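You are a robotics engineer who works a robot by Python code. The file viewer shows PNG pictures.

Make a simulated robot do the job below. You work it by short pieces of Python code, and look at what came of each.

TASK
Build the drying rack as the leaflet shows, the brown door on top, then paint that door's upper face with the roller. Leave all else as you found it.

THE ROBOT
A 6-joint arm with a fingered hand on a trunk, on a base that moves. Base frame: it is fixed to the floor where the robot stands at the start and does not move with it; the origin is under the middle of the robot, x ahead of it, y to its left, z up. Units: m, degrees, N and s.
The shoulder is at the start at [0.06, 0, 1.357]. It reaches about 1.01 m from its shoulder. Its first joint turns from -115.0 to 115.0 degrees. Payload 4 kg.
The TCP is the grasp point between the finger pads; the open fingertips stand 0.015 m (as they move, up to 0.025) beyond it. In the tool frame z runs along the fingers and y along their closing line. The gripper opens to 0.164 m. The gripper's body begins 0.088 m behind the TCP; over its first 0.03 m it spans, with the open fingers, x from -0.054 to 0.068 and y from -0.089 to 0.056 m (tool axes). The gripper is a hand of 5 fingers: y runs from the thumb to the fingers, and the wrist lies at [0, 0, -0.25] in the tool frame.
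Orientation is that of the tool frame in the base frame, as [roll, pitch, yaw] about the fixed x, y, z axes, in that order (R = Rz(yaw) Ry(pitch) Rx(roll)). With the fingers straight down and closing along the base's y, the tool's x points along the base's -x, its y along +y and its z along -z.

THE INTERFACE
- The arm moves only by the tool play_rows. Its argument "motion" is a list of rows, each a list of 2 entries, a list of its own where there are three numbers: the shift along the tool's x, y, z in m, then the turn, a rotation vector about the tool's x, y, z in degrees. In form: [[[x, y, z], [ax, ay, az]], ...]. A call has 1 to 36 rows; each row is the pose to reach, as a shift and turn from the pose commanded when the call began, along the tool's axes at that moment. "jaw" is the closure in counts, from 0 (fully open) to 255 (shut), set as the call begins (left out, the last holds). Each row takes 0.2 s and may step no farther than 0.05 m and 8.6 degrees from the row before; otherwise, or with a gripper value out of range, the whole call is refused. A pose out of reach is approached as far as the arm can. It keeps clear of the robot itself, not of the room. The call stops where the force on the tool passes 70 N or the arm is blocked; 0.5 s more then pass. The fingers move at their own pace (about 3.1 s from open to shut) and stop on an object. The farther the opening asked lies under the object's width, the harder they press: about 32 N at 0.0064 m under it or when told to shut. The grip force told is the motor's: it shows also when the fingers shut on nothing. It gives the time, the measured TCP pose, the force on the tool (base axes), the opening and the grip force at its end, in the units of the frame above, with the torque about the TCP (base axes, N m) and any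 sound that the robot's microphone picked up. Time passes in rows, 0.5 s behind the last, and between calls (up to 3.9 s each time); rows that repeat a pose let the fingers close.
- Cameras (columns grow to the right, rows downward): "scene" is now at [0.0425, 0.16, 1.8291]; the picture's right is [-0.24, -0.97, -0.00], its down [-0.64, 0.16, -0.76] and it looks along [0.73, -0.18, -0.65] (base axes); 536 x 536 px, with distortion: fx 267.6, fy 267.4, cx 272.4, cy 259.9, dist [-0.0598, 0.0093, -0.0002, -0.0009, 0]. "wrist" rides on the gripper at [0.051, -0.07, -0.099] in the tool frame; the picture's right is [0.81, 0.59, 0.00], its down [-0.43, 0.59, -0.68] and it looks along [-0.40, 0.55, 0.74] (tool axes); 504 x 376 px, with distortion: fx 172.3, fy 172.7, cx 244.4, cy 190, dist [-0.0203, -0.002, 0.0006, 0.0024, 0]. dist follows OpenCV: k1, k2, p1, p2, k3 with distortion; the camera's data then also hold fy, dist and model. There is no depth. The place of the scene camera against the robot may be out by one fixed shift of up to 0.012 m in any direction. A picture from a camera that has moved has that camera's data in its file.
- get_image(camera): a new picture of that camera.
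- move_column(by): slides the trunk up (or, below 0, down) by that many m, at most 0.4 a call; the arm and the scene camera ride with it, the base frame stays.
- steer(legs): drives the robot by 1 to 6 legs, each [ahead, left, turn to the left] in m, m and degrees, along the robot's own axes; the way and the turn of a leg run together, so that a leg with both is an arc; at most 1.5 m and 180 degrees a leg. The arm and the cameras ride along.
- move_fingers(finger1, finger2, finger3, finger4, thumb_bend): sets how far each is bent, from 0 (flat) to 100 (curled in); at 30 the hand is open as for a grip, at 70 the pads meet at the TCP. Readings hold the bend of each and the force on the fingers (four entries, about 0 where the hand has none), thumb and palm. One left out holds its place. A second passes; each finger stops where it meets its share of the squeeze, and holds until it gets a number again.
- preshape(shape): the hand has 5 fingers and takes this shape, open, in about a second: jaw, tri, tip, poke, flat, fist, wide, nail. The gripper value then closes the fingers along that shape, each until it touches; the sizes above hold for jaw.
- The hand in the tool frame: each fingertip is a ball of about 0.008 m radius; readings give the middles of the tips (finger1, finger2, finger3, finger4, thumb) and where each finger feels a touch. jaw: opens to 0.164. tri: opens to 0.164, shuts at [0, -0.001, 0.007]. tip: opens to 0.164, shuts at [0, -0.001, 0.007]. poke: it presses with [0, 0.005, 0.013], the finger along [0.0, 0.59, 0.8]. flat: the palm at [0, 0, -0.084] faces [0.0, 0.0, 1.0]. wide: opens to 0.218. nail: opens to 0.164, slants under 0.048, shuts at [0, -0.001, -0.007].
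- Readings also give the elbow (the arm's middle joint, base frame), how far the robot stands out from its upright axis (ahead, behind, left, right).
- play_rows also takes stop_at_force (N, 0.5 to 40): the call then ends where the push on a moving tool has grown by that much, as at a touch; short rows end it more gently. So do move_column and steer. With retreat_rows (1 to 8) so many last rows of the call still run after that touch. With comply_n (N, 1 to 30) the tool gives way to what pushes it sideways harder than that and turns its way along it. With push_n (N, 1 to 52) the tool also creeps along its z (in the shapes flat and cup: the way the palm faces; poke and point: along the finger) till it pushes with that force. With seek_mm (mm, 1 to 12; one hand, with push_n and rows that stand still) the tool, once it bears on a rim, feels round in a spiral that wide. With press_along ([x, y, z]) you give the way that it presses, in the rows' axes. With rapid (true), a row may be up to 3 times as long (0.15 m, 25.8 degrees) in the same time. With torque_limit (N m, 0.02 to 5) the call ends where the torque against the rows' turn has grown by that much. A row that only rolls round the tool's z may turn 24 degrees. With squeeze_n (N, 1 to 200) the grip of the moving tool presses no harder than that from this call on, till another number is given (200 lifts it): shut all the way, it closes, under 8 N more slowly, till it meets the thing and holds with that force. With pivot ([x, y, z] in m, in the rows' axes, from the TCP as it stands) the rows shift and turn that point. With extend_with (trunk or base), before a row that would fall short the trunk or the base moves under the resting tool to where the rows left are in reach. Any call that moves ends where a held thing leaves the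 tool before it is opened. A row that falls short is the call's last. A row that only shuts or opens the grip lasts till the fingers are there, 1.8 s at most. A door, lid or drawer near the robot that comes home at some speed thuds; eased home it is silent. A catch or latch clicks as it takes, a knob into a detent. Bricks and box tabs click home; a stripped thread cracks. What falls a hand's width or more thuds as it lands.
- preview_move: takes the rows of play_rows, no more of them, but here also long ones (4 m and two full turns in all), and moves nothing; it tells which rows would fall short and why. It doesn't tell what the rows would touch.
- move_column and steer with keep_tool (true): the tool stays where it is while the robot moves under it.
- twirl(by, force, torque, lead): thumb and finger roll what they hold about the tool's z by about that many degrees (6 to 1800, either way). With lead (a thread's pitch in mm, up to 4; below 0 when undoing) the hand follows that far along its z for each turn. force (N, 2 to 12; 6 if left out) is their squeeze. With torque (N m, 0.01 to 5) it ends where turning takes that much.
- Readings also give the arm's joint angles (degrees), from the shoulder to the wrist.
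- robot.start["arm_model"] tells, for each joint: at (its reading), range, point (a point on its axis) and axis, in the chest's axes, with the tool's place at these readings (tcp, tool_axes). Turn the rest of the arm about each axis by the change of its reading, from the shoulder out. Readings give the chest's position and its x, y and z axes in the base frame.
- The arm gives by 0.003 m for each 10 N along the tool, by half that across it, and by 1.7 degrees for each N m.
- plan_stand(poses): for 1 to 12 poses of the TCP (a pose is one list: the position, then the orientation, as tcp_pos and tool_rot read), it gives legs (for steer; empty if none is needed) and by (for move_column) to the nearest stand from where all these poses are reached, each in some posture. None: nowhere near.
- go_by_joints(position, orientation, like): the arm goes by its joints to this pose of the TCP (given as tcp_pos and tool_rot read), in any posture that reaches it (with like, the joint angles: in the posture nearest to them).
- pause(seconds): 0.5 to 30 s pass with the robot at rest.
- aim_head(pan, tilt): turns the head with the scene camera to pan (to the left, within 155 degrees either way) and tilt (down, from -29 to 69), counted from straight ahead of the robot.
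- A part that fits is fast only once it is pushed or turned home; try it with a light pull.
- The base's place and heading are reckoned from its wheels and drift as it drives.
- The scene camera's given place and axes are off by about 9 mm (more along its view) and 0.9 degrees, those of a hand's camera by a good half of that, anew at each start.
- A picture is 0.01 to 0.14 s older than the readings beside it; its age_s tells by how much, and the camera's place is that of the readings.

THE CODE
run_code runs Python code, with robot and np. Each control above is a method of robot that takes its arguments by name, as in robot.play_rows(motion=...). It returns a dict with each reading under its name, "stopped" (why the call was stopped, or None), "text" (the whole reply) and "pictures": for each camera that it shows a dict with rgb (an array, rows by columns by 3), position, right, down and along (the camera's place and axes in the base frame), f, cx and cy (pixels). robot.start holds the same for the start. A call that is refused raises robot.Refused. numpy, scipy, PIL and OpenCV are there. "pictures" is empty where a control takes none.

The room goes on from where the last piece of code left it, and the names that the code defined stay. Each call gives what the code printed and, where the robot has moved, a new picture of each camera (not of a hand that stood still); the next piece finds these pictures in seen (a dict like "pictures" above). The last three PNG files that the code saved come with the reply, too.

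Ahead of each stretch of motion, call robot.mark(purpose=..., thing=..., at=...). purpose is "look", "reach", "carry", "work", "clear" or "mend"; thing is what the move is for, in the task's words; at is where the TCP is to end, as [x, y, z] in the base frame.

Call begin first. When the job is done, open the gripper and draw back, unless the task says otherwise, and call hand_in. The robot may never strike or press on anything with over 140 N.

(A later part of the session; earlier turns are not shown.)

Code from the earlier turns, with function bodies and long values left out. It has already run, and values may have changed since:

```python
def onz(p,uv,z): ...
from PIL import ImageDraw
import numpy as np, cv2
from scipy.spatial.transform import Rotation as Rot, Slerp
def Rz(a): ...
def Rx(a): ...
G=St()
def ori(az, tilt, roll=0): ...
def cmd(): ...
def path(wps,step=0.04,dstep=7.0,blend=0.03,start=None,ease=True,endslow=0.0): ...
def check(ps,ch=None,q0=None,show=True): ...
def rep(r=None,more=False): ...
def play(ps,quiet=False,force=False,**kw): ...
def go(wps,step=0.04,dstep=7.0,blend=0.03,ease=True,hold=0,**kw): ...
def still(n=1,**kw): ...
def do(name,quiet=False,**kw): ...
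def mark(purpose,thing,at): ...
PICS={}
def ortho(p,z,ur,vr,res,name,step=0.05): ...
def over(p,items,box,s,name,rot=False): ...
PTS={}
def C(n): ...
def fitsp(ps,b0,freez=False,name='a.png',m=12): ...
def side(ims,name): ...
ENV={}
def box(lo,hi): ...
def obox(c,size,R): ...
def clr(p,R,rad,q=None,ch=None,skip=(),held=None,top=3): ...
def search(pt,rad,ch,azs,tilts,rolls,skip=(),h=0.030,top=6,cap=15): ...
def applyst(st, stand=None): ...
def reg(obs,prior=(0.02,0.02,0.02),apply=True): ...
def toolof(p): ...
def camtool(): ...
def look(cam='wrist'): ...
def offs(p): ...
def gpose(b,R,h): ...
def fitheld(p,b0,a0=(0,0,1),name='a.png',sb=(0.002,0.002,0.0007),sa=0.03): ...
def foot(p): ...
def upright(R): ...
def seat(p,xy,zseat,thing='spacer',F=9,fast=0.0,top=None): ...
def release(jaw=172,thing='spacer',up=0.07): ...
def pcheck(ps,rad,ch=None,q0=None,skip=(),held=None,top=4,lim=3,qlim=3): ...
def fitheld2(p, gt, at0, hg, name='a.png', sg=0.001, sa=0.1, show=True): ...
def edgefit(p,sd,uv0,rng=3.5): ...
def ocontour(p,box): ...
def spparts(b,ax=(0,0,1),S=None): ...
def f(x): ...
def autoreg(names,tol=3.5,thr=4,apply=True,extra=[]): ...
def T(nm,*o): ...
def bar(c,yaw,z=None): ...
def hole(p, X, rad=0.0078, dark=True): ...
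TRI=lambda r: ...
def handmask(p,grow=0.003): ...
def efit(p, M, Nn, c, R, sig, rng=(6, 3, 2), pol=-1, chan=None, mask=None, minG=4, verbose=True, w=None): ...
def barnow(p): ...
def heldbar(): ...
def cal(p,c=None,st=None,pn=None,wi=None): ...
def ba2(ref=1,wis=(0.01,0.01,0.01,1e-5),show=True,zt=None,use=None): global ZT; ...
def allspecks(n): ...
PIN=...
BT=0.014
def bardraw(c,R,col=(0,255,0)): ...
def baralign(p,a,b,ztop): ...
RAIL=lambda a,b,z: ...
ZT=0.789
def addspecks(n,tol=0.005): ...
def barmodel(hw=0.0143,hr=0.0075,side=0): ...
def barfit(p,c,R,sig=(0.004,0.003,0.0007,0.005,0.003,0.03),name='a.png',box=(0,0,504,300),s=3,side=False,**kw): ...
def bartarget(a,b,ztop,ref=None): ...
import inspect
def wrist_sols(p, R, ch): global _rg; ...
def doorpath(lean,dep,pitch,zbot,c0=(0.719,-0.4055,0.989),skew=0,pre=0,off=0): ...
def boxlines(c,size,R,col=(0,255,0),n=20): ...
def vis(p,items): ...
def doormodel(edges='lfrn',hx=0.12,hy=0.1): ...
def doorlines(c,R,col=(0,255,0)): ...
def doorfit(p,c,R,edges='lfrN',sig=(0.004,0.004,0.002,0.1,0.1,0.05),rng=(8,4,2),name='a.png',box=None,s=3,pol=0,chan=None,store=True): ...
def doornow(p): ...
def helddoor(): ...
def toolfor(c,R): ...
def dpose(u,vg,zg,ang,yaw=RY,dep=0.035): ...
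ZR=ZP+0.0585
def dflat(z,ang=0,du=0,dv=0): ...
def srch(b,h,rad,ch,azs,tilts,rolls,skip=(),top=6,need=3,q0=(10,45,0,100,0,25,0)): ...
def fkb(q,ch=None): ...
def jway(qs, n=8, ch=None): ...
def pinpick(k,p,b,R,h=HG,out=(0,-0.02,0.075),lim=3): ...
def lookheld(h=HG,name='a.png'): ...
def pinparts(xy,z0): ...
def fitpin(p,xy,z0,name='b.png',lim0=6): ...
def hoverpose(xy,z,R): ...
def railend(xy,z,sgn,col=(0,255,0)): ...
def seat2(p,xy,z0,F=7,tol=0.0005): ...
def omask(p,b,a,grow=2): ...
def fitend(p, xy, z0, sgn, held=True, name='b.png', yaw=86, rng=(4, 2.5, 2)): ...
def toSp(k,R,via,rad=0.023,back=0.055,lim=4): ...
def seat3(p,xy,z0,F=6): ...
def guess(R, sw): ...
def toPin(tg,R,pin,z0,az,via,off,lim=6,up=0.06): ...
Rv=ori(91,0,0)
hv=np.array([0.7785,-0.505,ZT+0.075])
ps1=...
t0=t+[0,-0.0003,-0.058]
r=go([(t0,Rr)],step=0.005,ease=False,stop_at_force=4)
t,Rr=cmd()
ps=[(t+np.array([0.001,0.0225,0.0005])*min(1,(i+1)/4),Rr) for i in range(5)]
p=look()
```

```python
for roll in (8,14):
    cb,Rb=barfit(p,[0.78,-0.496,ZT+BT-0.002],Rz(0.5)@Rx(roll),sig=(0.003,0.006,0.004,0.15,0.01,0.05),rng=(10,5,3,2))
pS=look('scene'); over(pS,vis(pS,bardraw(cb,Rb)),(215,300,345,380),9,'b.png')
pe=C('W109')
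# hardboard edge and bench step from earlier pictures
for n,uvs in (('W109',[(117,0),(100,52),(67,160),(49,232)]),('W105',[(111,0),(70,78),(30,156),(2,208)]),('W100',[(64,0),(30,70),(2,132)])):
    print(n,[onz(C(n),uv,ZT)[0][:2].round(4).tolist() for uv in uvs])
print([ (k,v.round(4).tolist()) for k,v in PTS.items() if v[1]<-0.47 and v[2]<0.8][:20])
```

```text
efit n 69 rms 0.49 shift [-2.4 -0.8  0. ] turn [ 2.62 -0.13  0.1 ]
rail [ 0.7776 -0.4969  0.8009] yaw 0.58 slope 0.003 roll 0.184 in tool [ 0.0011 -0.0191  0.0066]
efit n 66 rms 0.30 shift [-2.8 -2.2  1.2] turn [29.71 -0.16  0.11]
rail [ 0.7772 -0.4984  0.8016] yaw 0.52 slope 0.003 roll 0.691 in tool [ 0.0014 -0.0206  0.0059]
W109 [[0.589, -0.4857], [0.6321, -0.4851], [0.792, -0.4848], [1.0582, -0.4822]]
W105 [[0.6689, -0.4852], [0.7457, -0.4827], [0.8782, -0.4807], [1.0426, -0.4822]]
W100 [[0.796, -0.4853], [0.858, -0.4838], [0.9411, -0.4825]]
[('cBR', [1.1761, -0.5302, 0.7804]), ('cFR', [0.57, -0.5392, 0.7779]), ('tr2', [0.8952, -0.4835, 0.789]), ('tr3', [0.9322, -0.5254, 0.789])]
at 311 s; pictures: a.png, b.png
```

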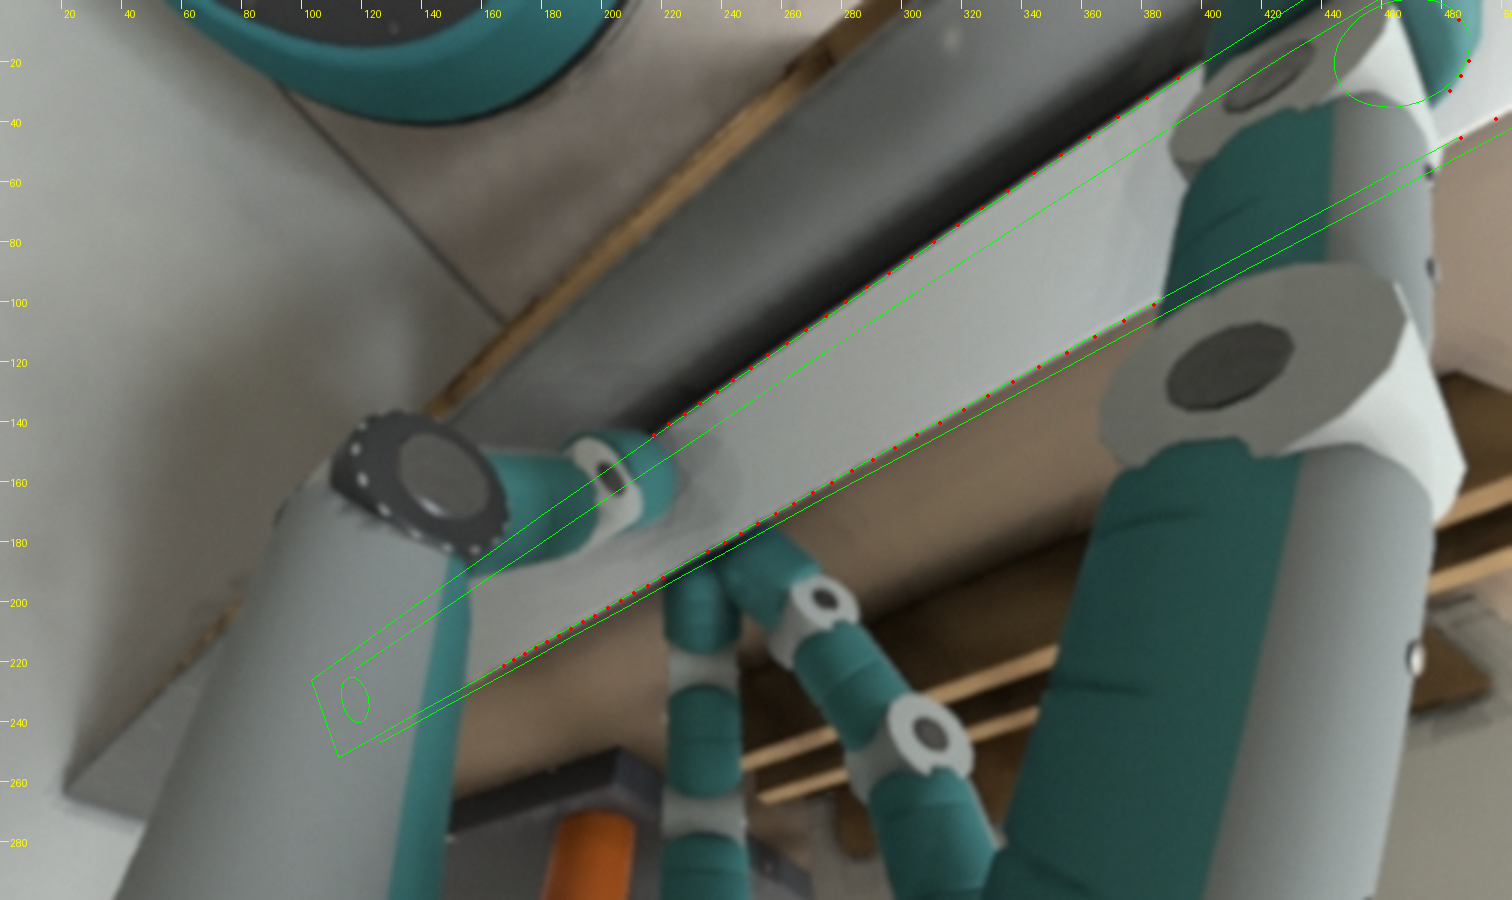

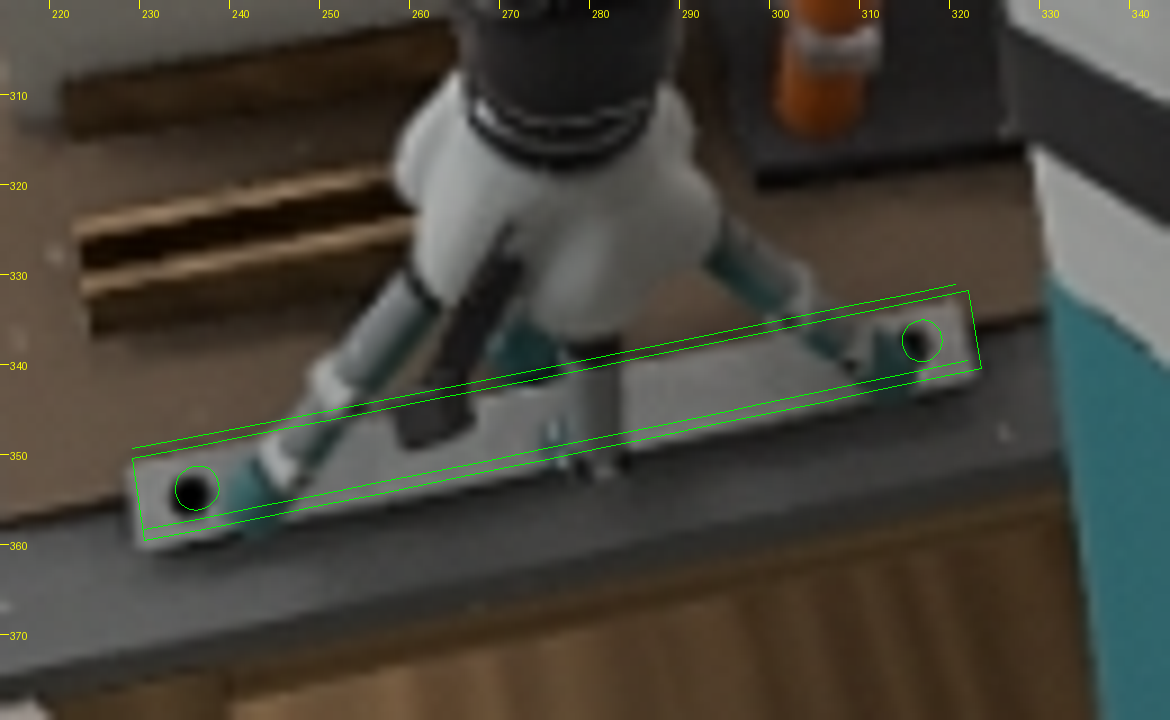

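```python
wn=[n for n in PICS if n[0]=='W'][-7:]; print([(n,PICS[n]['tcp'].round(3).tolist()) for n in wn])
ims=[]
for n in ['W109','W111',wn[-3],wn[-2]]:
    im=ortho(C(n),0.780,(0.55,1.12),(-0.57,-0.45),0.0005,None,step=0.02); d=ImageDraw.Draw(im); d.text((100,30),n,fill=(255,0,0)); ims.append(im)
side(ims,'a.png')
```

```text
[('W108', [1.055, -0.4, 0.935]), ('W109', [0.597, -0.383, 0.92]), ('W111', [0.903, -0.409, 0.966]), ('W112', [0.904, -0.389, 0.936]), ('W113', [0.777, -0.505, 0.865]), ('W115', [0.777, -0.497, 0.805]), ('W116', [0.778, -0.477, 0.808])]
at 311 s; pictures: a.png
```

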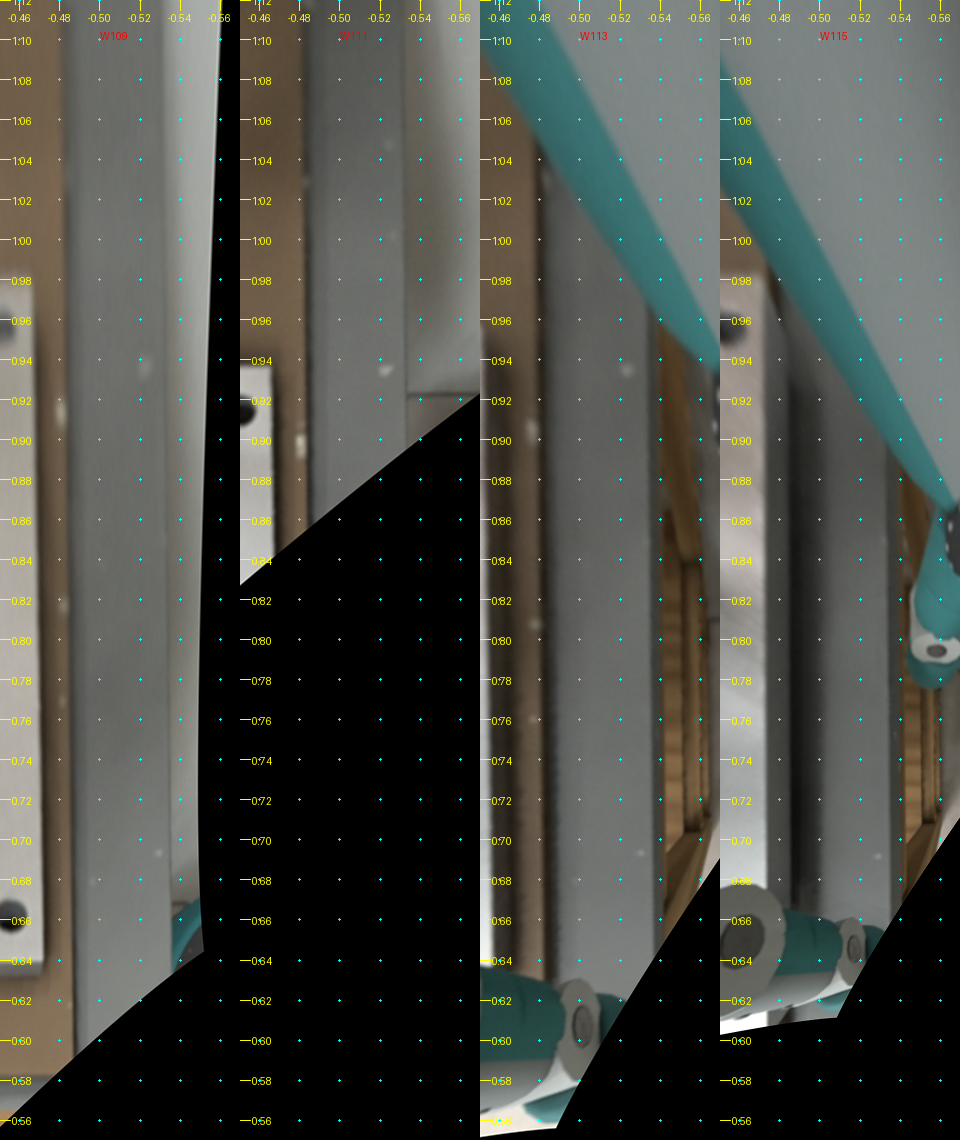

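```python
mark('mend','rail',[0.779,-0.512,0.797])
do('move_fingers',thumb_bend=46,finger2=61,finger3=61)
p=look(); cb,Rb=barfit(p,[0.7775,-0.496,0.80],Rz(0.5)@Rx(35),sig=(0.003,0.006,0.004,0.15,0.01,0.05),rng=(10,5,3,2))
```

```text
t 312.3 tcp [ 0.7786 -0.4766  0.8057] d [-0.9 -1.8 -0.8] F [ 0.4  1.  -0.3] T [-0.01 -0.03 -0.02] w 0.0961 gf 0.1 ff [0.0, 0.0, 0.0, 0.0, 0.0, 0.1] stop None
    mean force: [-0.18, -0.3, 1.05]
    bend: [11.0, 61.0, 61.0, 5.0, 46.0]
    fingertips: [[0.1074, -0.035, -0.0056], [0.0147, 0.0218, 0.0068], [-0.0145, 0.0203, 0.0078], [-0.1098, -0.0359, -0.0079], [0.0004, -0.0579, 0.0055]]
    joint angles: [-4.7, 25.9, 0.0, 123.2, -0.4, 30.9, 5.2]
    robot x, y, heading: [0.9273, -0.8544, 96.0]
    chest position: [0.926, -0.8562, 1.0838]
    stops so far: 1
efit n 105 rms 0.15 shift [-0.9  0.8 -0. ] turn [-21.67  -0.29   0.07]
rail [ 0.7766 -0.4954  0.8004] yaw 0.45 slope 0.005 roll 0.230 in tool [ 0.0032 -0.0194  0.0062]
at 312 s; pictures: scene, wrist, a.png
```

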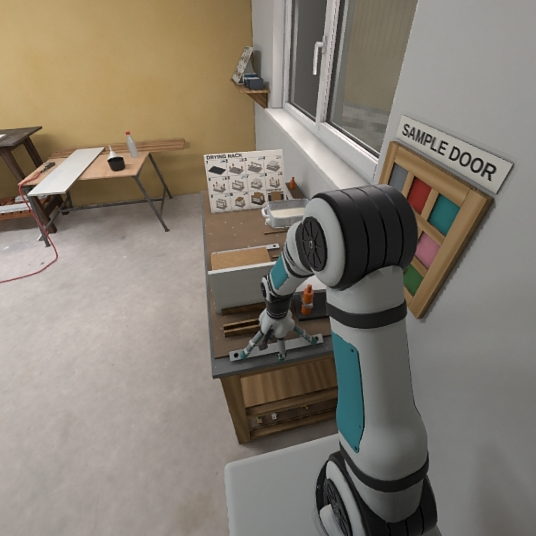

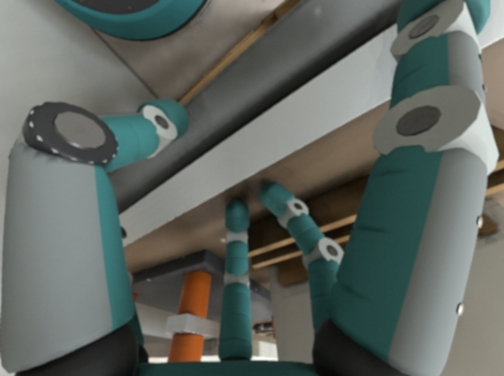

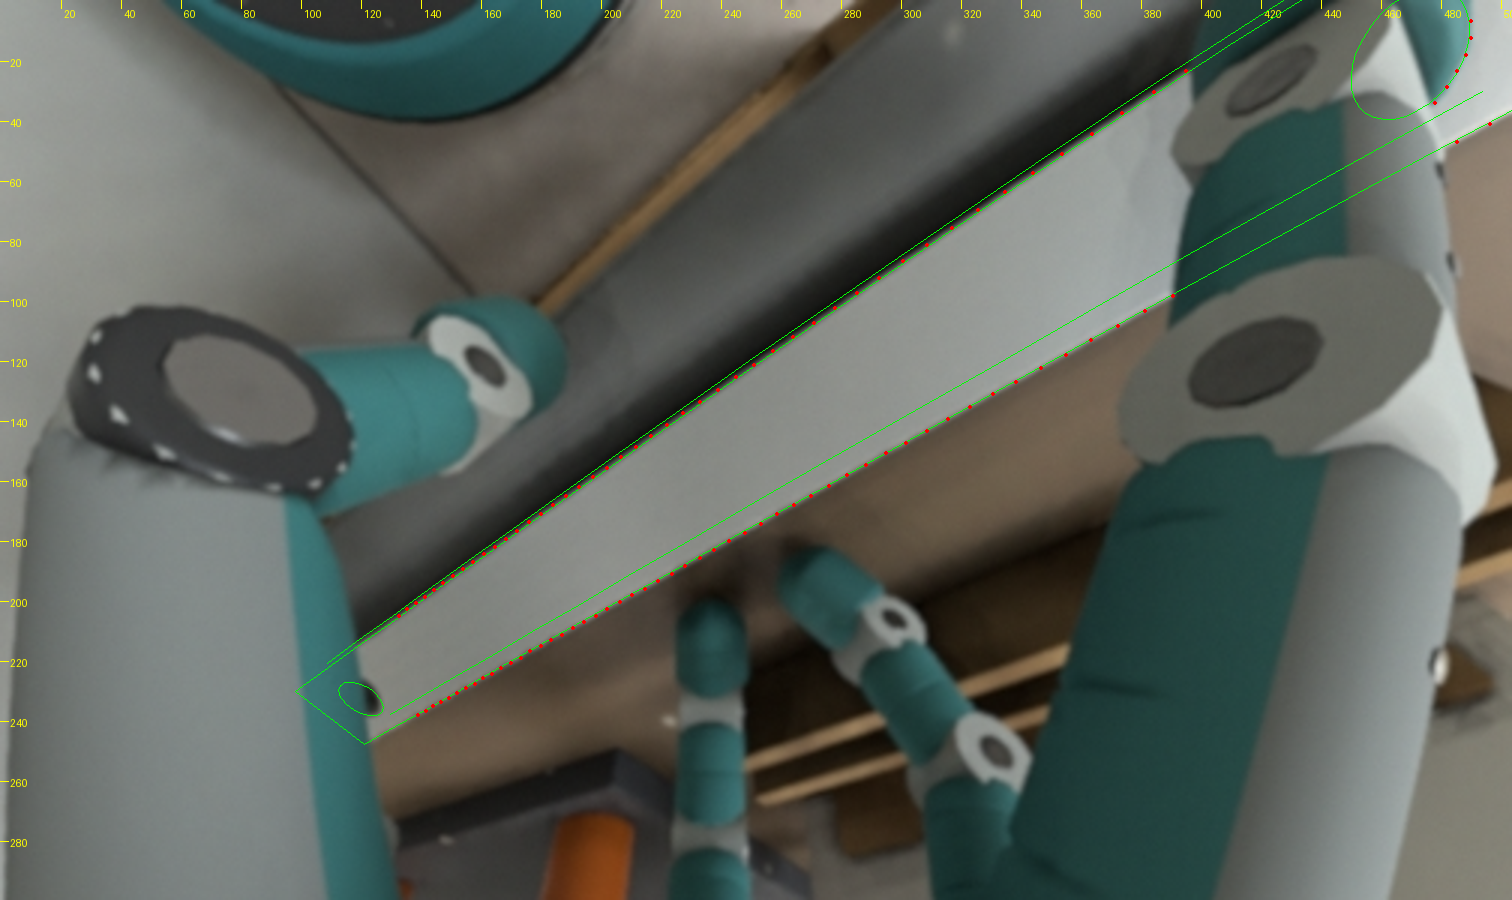

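```python
t,Rr=cmd(); o=offs(p); print(o)
w=[(np.array([0.7775,-0.495,0.8058])+o*[1,1,0],Rr),(np.array([0.7775,-0.5115,0.8055])+o*[1,1,0],Rr),(np.array([0.7775,-0.5155,0.7978])+o*[1,1,0],Rr)]
r=go(w,step=0.004,blend=0.002,ease=False,stop_at_force=5); rep(more=True)
p=look(); cb,Rb=barfit(p,[0.777,-0.5165,0.794],Rz(0.5),sig=(0.003,0.006,0.002,0.05,0.01,0.05),rng=(10,5,3,2),side=True)
```

```text
[-0.      0.0011 -0.0001]
t 315.2 tcp [ 0.7761 -0.514   0.7963] d [-1.4  0.4 -1.5] F [-0.7  0.1  0.1] T [-0.02  0.03 -0.02] w 0.0961 gf 0.4 ff [0.1, 0.6, 0.1, 0.1, 0.0, 0.1] stop None
    touch: [-, [0.018, 0.0243, 0.0075], -, -, -]
    joints allow a turn about the tool's z of: [160.0, -180.0]
    stops so far: 1
t 315.2 tcp [ 0.7761 -0.514   0.7963] d [-1.4  0.4 -1.5] F [-0.7  0.1  0.1] T [-0.02  0.03 -0.02] w 0.0961 gf 0.4 ff [0.1, 0.6, 0.1, 0.1, 0.0, 0.1] stop None
    bend: [11.0, 61.0, 61.0, 5.0, 46.0]
    fingertips: [[0.1074, -0.035, -0.0056], [0.0159, 0.0209, 0.0071], [-0.0159, 0.0224, 0.0061], [-0.1098, -0.0359, -0.0079], [0.0004, -0.0579, 0.0055]]
    touch: [-, [0.018, 0.0243, 0.0075], -, -, -]
    joint angles: [-5.6, 23.6, 0.0, 129.9, -0.4, 26.5, 6.0]
    joints allow a turn about the tool's z of: [160.0, -180.0]
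    robot x, y, heading: [0.9273, -0.8544, 96.0]
    chest position: [0.9261, -0.8565, 1.0838]
    stops so far: 1
efit n 167 rms 0.28 shift [-1.2  2.9 -2.5] turn [ 0.93 -0.41  0.51]
rail [ 0.7758 -0.5136  0.7915] yaw 1.00 slope 0.007 roll 0.016 in tool [0.002  0.0006 0.005 ]
at 315 s; pictures: scene, wrist, a.png
```

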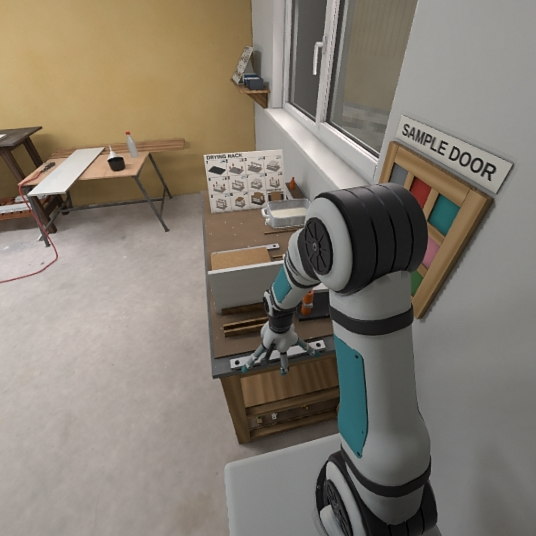

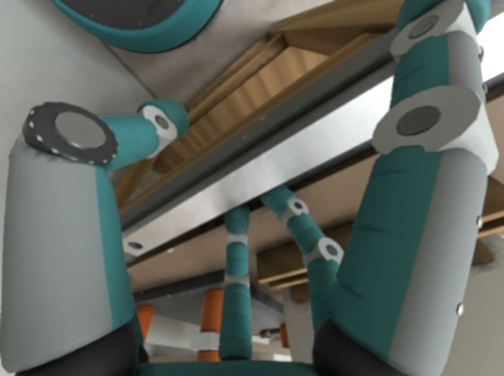

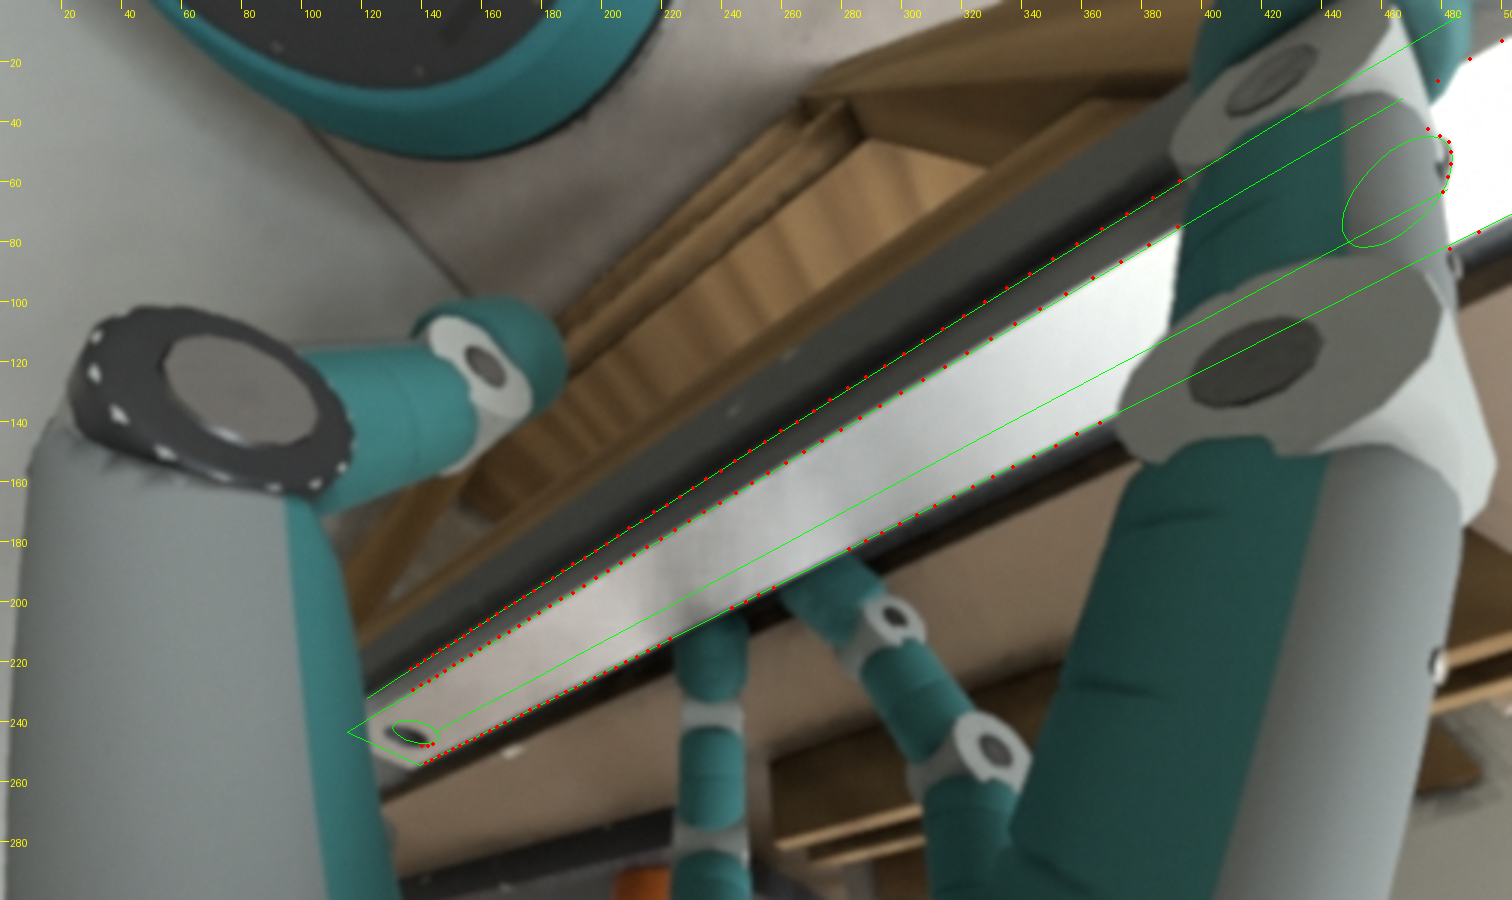

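```python
do('move_fingers',thumb_bend=70)
still(3,jaw=255,squeeze_n=25); rep(more=True)
p=look(); cb,Rb=barfit(p,[0.780,-0.5145,0.7935],Rz(1),sig=(0.005,0.003,0.002,0.05,0.01,0.05),rng=(6,4,3,2),side=True)
```

```text
t 316.5 tcp [ 0.7757 -0.5159  0.7967] d [-1.8 -1.5 -1.1] F [ 0.2 -5.3  1.8] T [-0.09 -0.01  0.03] w 0.0953 gf 8.3 ff [0.1, 3.3, 2.8, 0.0, 10.6, 0.1] stop None
    mean force: [0.06, -0.47, 0.67]
    bend: [11.0, 60.0, 60.0, 5.0, 70.0]
    fingertips: [[0.1074, -0.035, -0.0056], [0.0156, 0.0228, 0.0079], [-0.0158, 0.0236, 0.0075], [-0.1098, -0.0359, -0.0079], [0.0, -0.0171, 0.0107]]
    touch: [-, [0.0167, 0.021, 0.0079], [-0.0162, 0.0184, 0.0062], -, [-0.0004, -0.0145, 0.014]]
    joint angles: [-5.6, 23.5, 0.0, 129.9, -0.4, 26.8, 6.0]
    robot x, y, heading: [0.9274, -0.8544, 96.0]
    chest position: [0.9261, -0.8569, 1.0839]
    stops so far: 1
t 317.6 tcp [ 0.7768 -0.518   0.7973] d [-0.7 -3.6 -0.5] F [ 0.3 -6.5  0.3] T [-0.15  0.04  0.01] w 0.0201 gf 25.0 ff [0.0, 14.1, 12.9, 0.1, 34.8, 0.0] stop None
    mean force: [0.55, -6.24, 1.0]
    touch: [-, [0.0116, 0.0167, 0.0077], [-0.0103, 0.0171, 0.007], -, [0.0001, -0.012, 0.0105]]
    joints allow a turn about the tool's z of: [160.0, -180.0]
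    stops so far: 1
t 317.6 tcp [ 0.7768 -0.518   0.7973] d [-0.7 -3.6 -0.5] F [ 0.3 -6.5  0.3] T [-0.15  0.04  0.01] w 0.0201 gf 25.0 ff [0.0, 14.1, 12.9, 0.1, 34.8, 0.0] stop None
    mean force: [0.55, -6.24, 1.0]
    bend: [22.0, 63.0, 63.0, 18.0, 70.0]
    fingertips: [[0.0947, -0.0306, 0.0022], [0.0092, 0.0221, 0.0055], [-0.0094, 0.0224, 0.004], [-0.0977, -0.0315, 0.001], [-0.0002, -0.0148, 0.0092]]
    touch: [-, [0.0116, 0.0167, 0.0077], [-0.0103, 0.0171, 0.007], -, [0.0001, -0.012, 0.0105]]
    joint angles: [-5.6, 23.6, 0.0, 130.0, -0.4, 26.9, 6.0]
    joints allow a turn about the tool's z of: [160.0, -180.0]
    robot x, y, heading: [0.9274, -0.8544, 96.0]
    chest position: [0.9272, -0.8575, 1.0836]
    stops so far: 1
efit n 89 rms 0.16 shift [-4.4  0.8  0.2] turn [ 3.79 -0.48  0.03]
rail [ 0.7756 -0.5138  0.7937] yaw 1.02 slope 0.008 roll 0.066 in tool [0.0014 0.0037 0.0033]
at 318 s; pictures: scene, wrist, a.png
```

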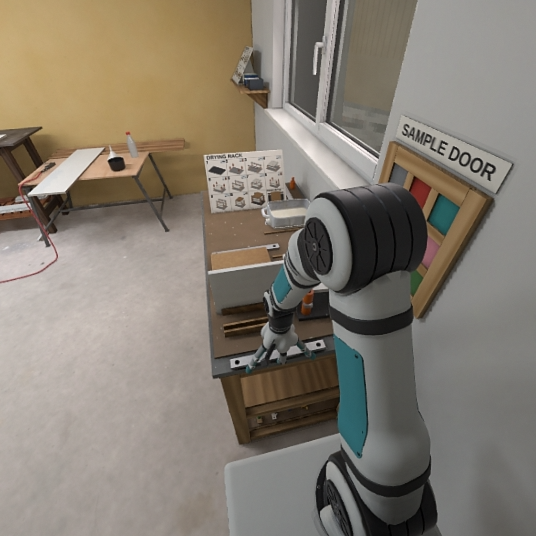

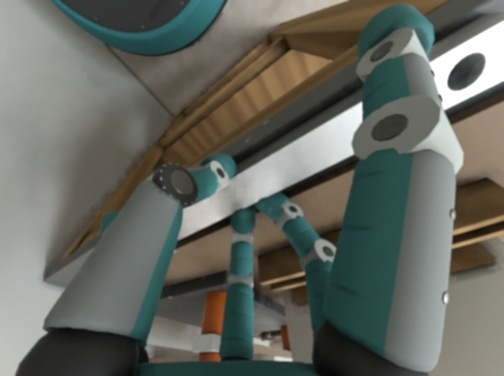

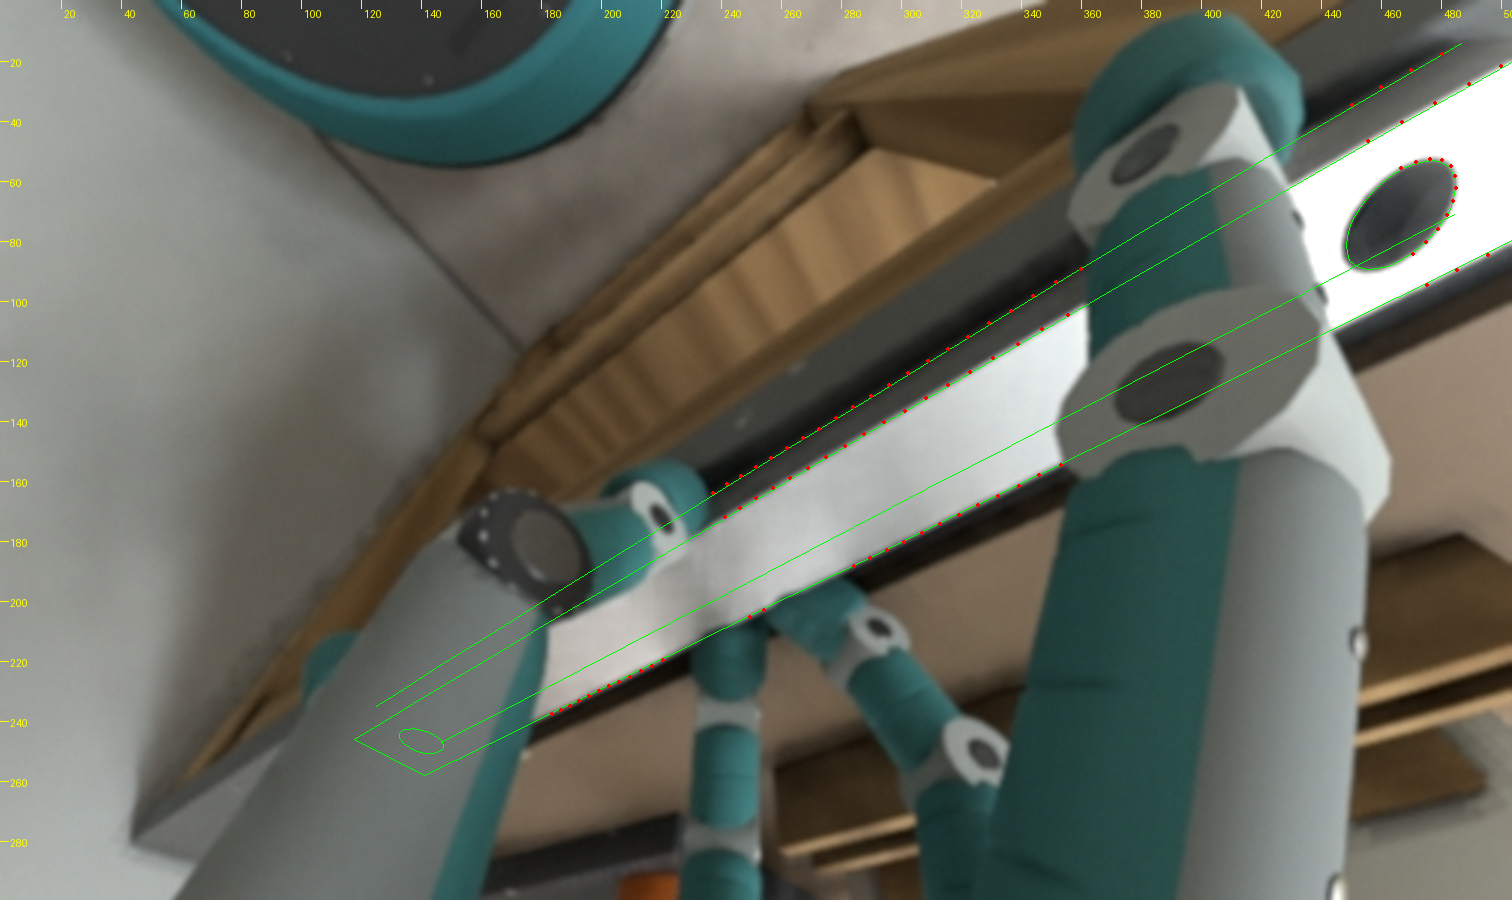

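```python
ENV.pop('b4'); t,Rr=cmd(); ZR2=ZR+0.0585
mark('carry','rail',[1.063,-0.269,ZR2+0.003])
go([(t+[0,-0.005,0.006],Rr),(t+[0,-0.005,0.03],Rr)],step=0.012,blend=0.004,quiet=True)
do('move_column',by=0.165)
p=look(); cb,Rb=barfit(p,*barnow(p),sig=(0.003,0.003,0.002,0.08,0.02,0.05),rng=(8,4,3,2),side=True)
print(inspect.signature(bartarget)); tt=bartarget('FL','FR',ZR+0.073+BT+0.010); print(tt)
```

```text
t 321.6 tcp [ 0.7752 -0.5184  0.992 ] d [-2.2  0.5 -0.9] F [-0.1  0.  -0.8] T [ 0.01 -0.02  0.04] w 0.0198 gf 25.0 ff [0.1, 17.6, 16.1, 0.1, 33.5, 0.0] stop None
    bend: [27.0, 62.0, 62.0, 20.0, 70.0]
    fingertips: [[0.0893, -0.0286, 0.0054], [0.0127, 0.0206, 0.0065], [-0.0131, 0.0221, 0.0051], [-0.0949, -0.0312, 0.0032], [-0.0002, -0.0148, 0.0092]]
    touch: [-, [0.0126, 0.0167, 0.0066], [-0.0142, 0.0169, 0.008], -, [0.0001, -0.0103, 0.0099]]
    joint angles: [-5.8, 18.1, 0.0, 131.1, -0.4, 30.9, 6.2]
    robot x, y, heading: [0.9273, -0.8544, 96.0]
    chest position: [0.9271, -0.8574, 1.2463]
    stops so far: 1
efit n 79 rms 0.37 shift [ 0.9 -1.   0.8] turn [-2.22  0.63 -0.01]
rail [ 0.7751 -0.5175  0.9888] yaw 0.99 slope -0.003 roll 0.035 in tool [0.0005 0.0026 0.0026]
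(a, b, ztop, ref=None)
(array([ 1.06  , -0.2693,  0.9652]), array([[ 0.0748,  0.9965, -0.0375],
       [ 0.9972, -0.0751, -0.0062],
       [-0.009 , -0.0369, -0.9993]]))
at 322 s; pictures: scene, wrist, a.png
```

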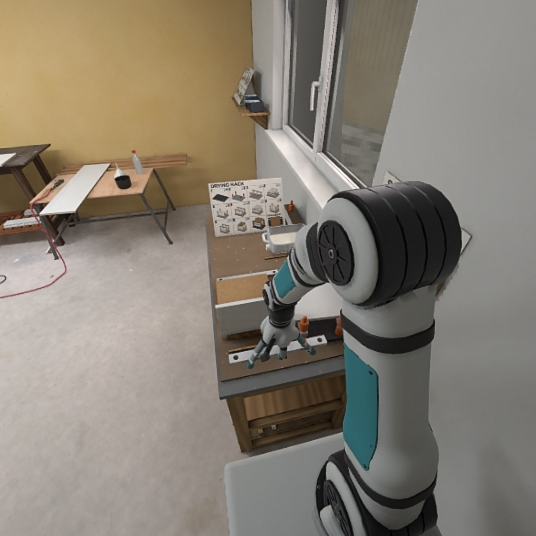

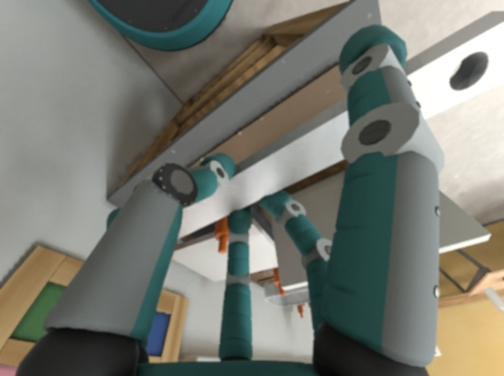

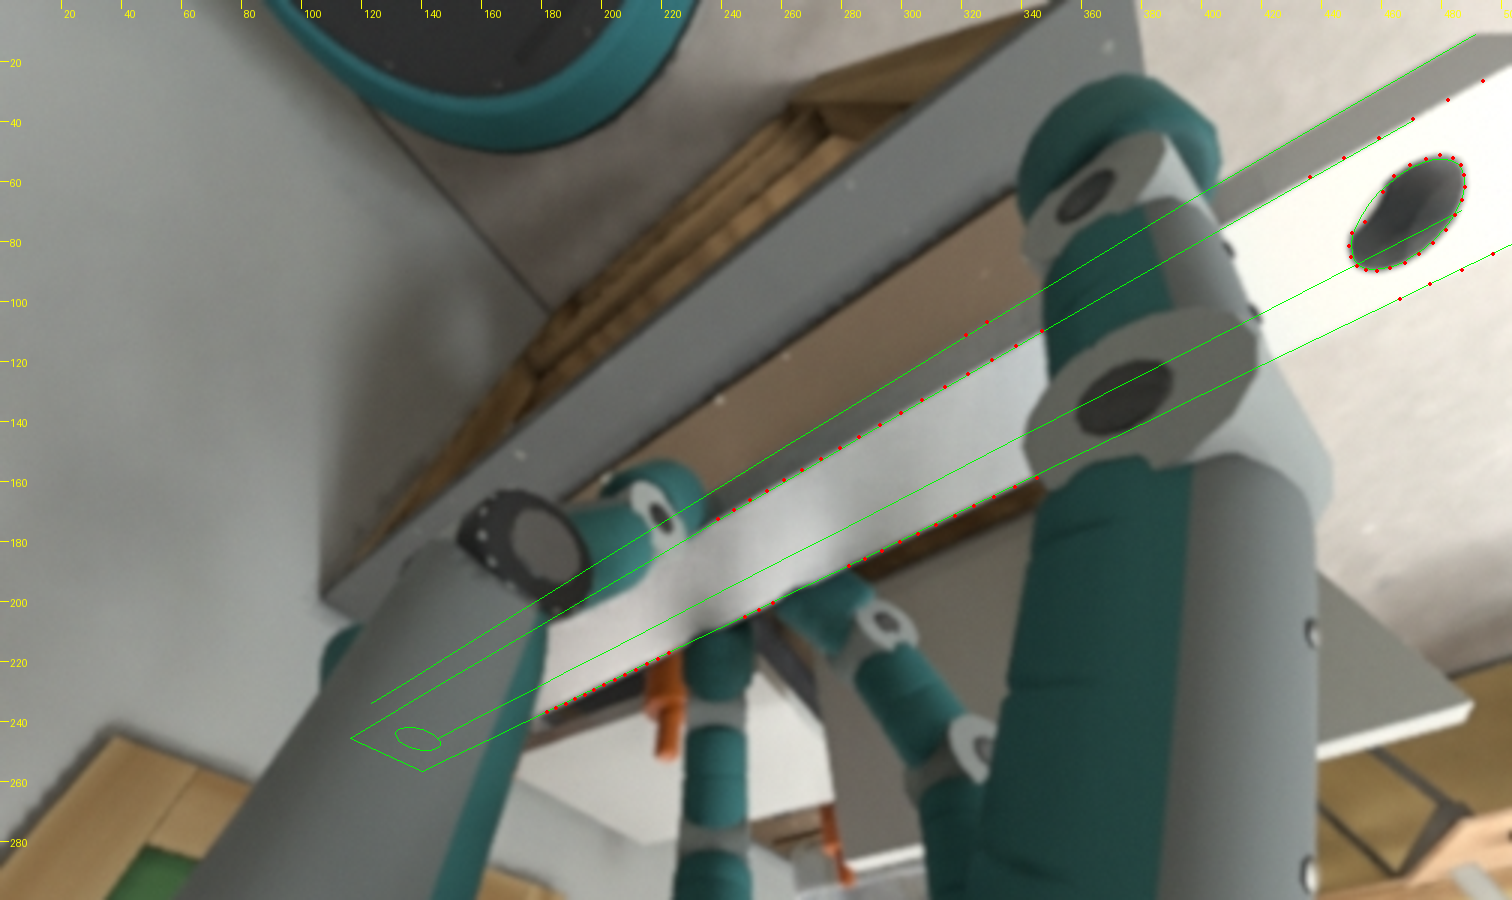

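```python
t,Rr=cmd(); t1,R1=tt; sl=Slerp([0,1],Rot.from_matrix([Rr,R1]))
ps=path([(np.array([0.90,-0.47,0.992]),sl(0.15).as_matrix()),(np.array([1.0,-0.37,0.99]),sl(0.65).as_matrix()),(t1+[-0.01,-0.01,0.015],sl(0.98).as_matrix()),(t1,R1)],step=0.035,dstep=7)
pcheck(ps,[0.1,0.025,0.025,0.1,0.018],held=heldbar(),lim=6)
play(ps); rep(more=True)
p=look(); nW=G.last; pS=look('scene')
cb,Rb=barfit(p,*barnow(p),sig=(0.003,0.003,0.002,0.05,0.02,0.05),rng=(4,3,2),side=True)
print('holes',(cb+Rb[:,0]*0.13).round(4),(cb-Rb[:,0]*0.13).round(4))
for k in('FL','FR','NR'): fitsp([p],np.r_[PIN[k],ZR],name='b.png' if k=='FL' else('c.png' if k=='FR' else None),m=6)
```

```text
n 18 maxerr 0.0 qmin [-4. 19.  0. 63.  0. 31.  2.] qmax [ 22.  59.   0. 130.   2.  59.  72.] end [22. 59.  0. 63.  2. 59. 72.] dq 7
  clear [(1.9, 'door1', 'held', 8), (11.1, 'FR2', 'held', 17), (11.2, 'FL2', 'held', 17), (37.8, 'NR2', 'held', 7)]
Traceback (most recent call last):
  File "code151", line 3, in <module>
    pcheck(ps,[0.1,0.025,0.025,0.1,0.018],held=heldbar(),lim=6)
    ~~~~~~^^^^^^^^^^^^^^^^^^^^^^^^^^^^^^^^^^^^^^^^^^^^^^^^^^^^^
  File "code44", line 10, in pcheck
    assert o[0][0]>=lim and E.max()<2 and min(qmargin(q) for q in Q)>=qlim,'path not clear'
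           ^^^^^^^^^^^^^^^^^^^^^^^^^^^^^^^^^^^^^^^^^^^^^^^^^^^^^^^^^^^^^^^
AssertionError: path not clear
at 322 s; pictures: none, as the robot has not moved
```

```python
ps=path([(np.array([0.92,-0.48,1.0]),sl(0.12).as_matrix()),(np.array([1.015,-0.385,1.0]),sl(0.6).as_matrix()),(t1+[-0.005,-0.015,0.015],sl(0.97).as_matrix()),(t1,R1)],step=0.035,dstep=7)
pcheck(ps,[0.1,0.025,0.025,0.1,0.018],held=heldbar(),lim=8)
play(ps); rep(more=True)
p=look(); nW=G.last; pS=look('scene')
cb,Rb=barfit(p,*barnow(p),sig=(0.003,0.003,0.002,0.05,0.02,0.05),rng=(4,3,2),side=True)
print('holes',(cb+Rb[:,0]*0.13).round(4),(cb-Rb[:,0]*0.13).round(4))
for k in('FL','FR','NR'): fitsp([p],np.r_[PIN[k],ZR],name='b.png' if k=='FL' else('c.png' if k=='FR' else None),m=6)
```

```text
n 19 maxerr 0.0 qmin [-4. 18.  0. 63.  0. 31. -2.] qmax [ 22.  59.   0. 130.   2.  59.  72.] end [22. 59.  0. 63.  2. 59. 72.] dq 7
  clear [(11.1, 'FR2', 'held', 18), (11.2, 'FL2', 'held', 18), (18.9, 'door1', 'held', 8), (38.6, 'board', 'wrist', 18)]
t 326.3 tcp [ 1.0596 -0.2691  0.9635] d [-0.4  0.1 -1.7] F [ 0.   0.5 -1.2] T [ 0.03  0.01 -0.01] w 0.0197 gf 25.1 ff [0.0, 16.7, 17.2, 0.1, 33.6, 0.0] stop None
    touch: [-, [0.0137, 0.0166, 0.0069], [-0.0137, 0.0174, 0.0076], -, [-0.0003, -0.0114, 0.0084]]
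    joints allow a turn about the tool's z of: [100.0, -240.0]
    stops so far: 1
t 326.3 tcp [ 1.0596 -0.2691  0.9635] d [-0.4  0.1 -1.7] F [ 0.   0.5 -1.2] T [ 0.03  0.01 -0.01] w 0.0197 gf 25.1 ff [0.0, 16.7, 17.2, 0.1, 33.6, 0.0] stop None
    bend: [27.0, 61.0, 62.0, 20.0, 69.0]
    fingertips: [[0.0893, -0.0286, 0.0054], [0.0139, 0.021, 0.0075], [-0.0133, 0.0218, 0.0055], [-0.0949, -0.0312, 0.0032], [-0.0002, -0.0148, 0.0092]]
    touch: [-, [0.0137, 0.0166, 0.0069], [-0.0137, 0.0174, 0.0076], -, [-0.0003, -0.0114, 0.0084]]
    joint angles: [22.1, 57.9, 0.0, 64.9, 2.1, 58.0, 71.9]
    joints allow a turn about the tool's z of: [100.0, -240.0]
    robot x, y, heading: [0.9273, -0.8544, 96.0]
    chest position: [0.9287, -0.8555, 1.2459]
    stops so far: 1
efit n 65 rms 0.56 shift [ 0.  -0.5 -0.2] turn [ 0.2 -0.7  0.1]
rail [ 1.0617 -0.2706  0.9594] yaw -93.89 slope 0.010 roll 0.006 in tool [0.0005 0.0021 0.0027]
holes [ 1.0529 -0.4003  0.9607] [ 1.0705 -0.1409  0.9581]
spacer [ 1.0713 -0.1374  0.8655] rms 0.28 n 71
spacer [ 1.0537 -0.3986  0.8655] rms 0.00 n 1
spacer [ 0.9034 -0.3888  0.8655] rms 0.24 n 198
at 326 s; pictures: scene, wrist, a.png, b.png, c.png
```

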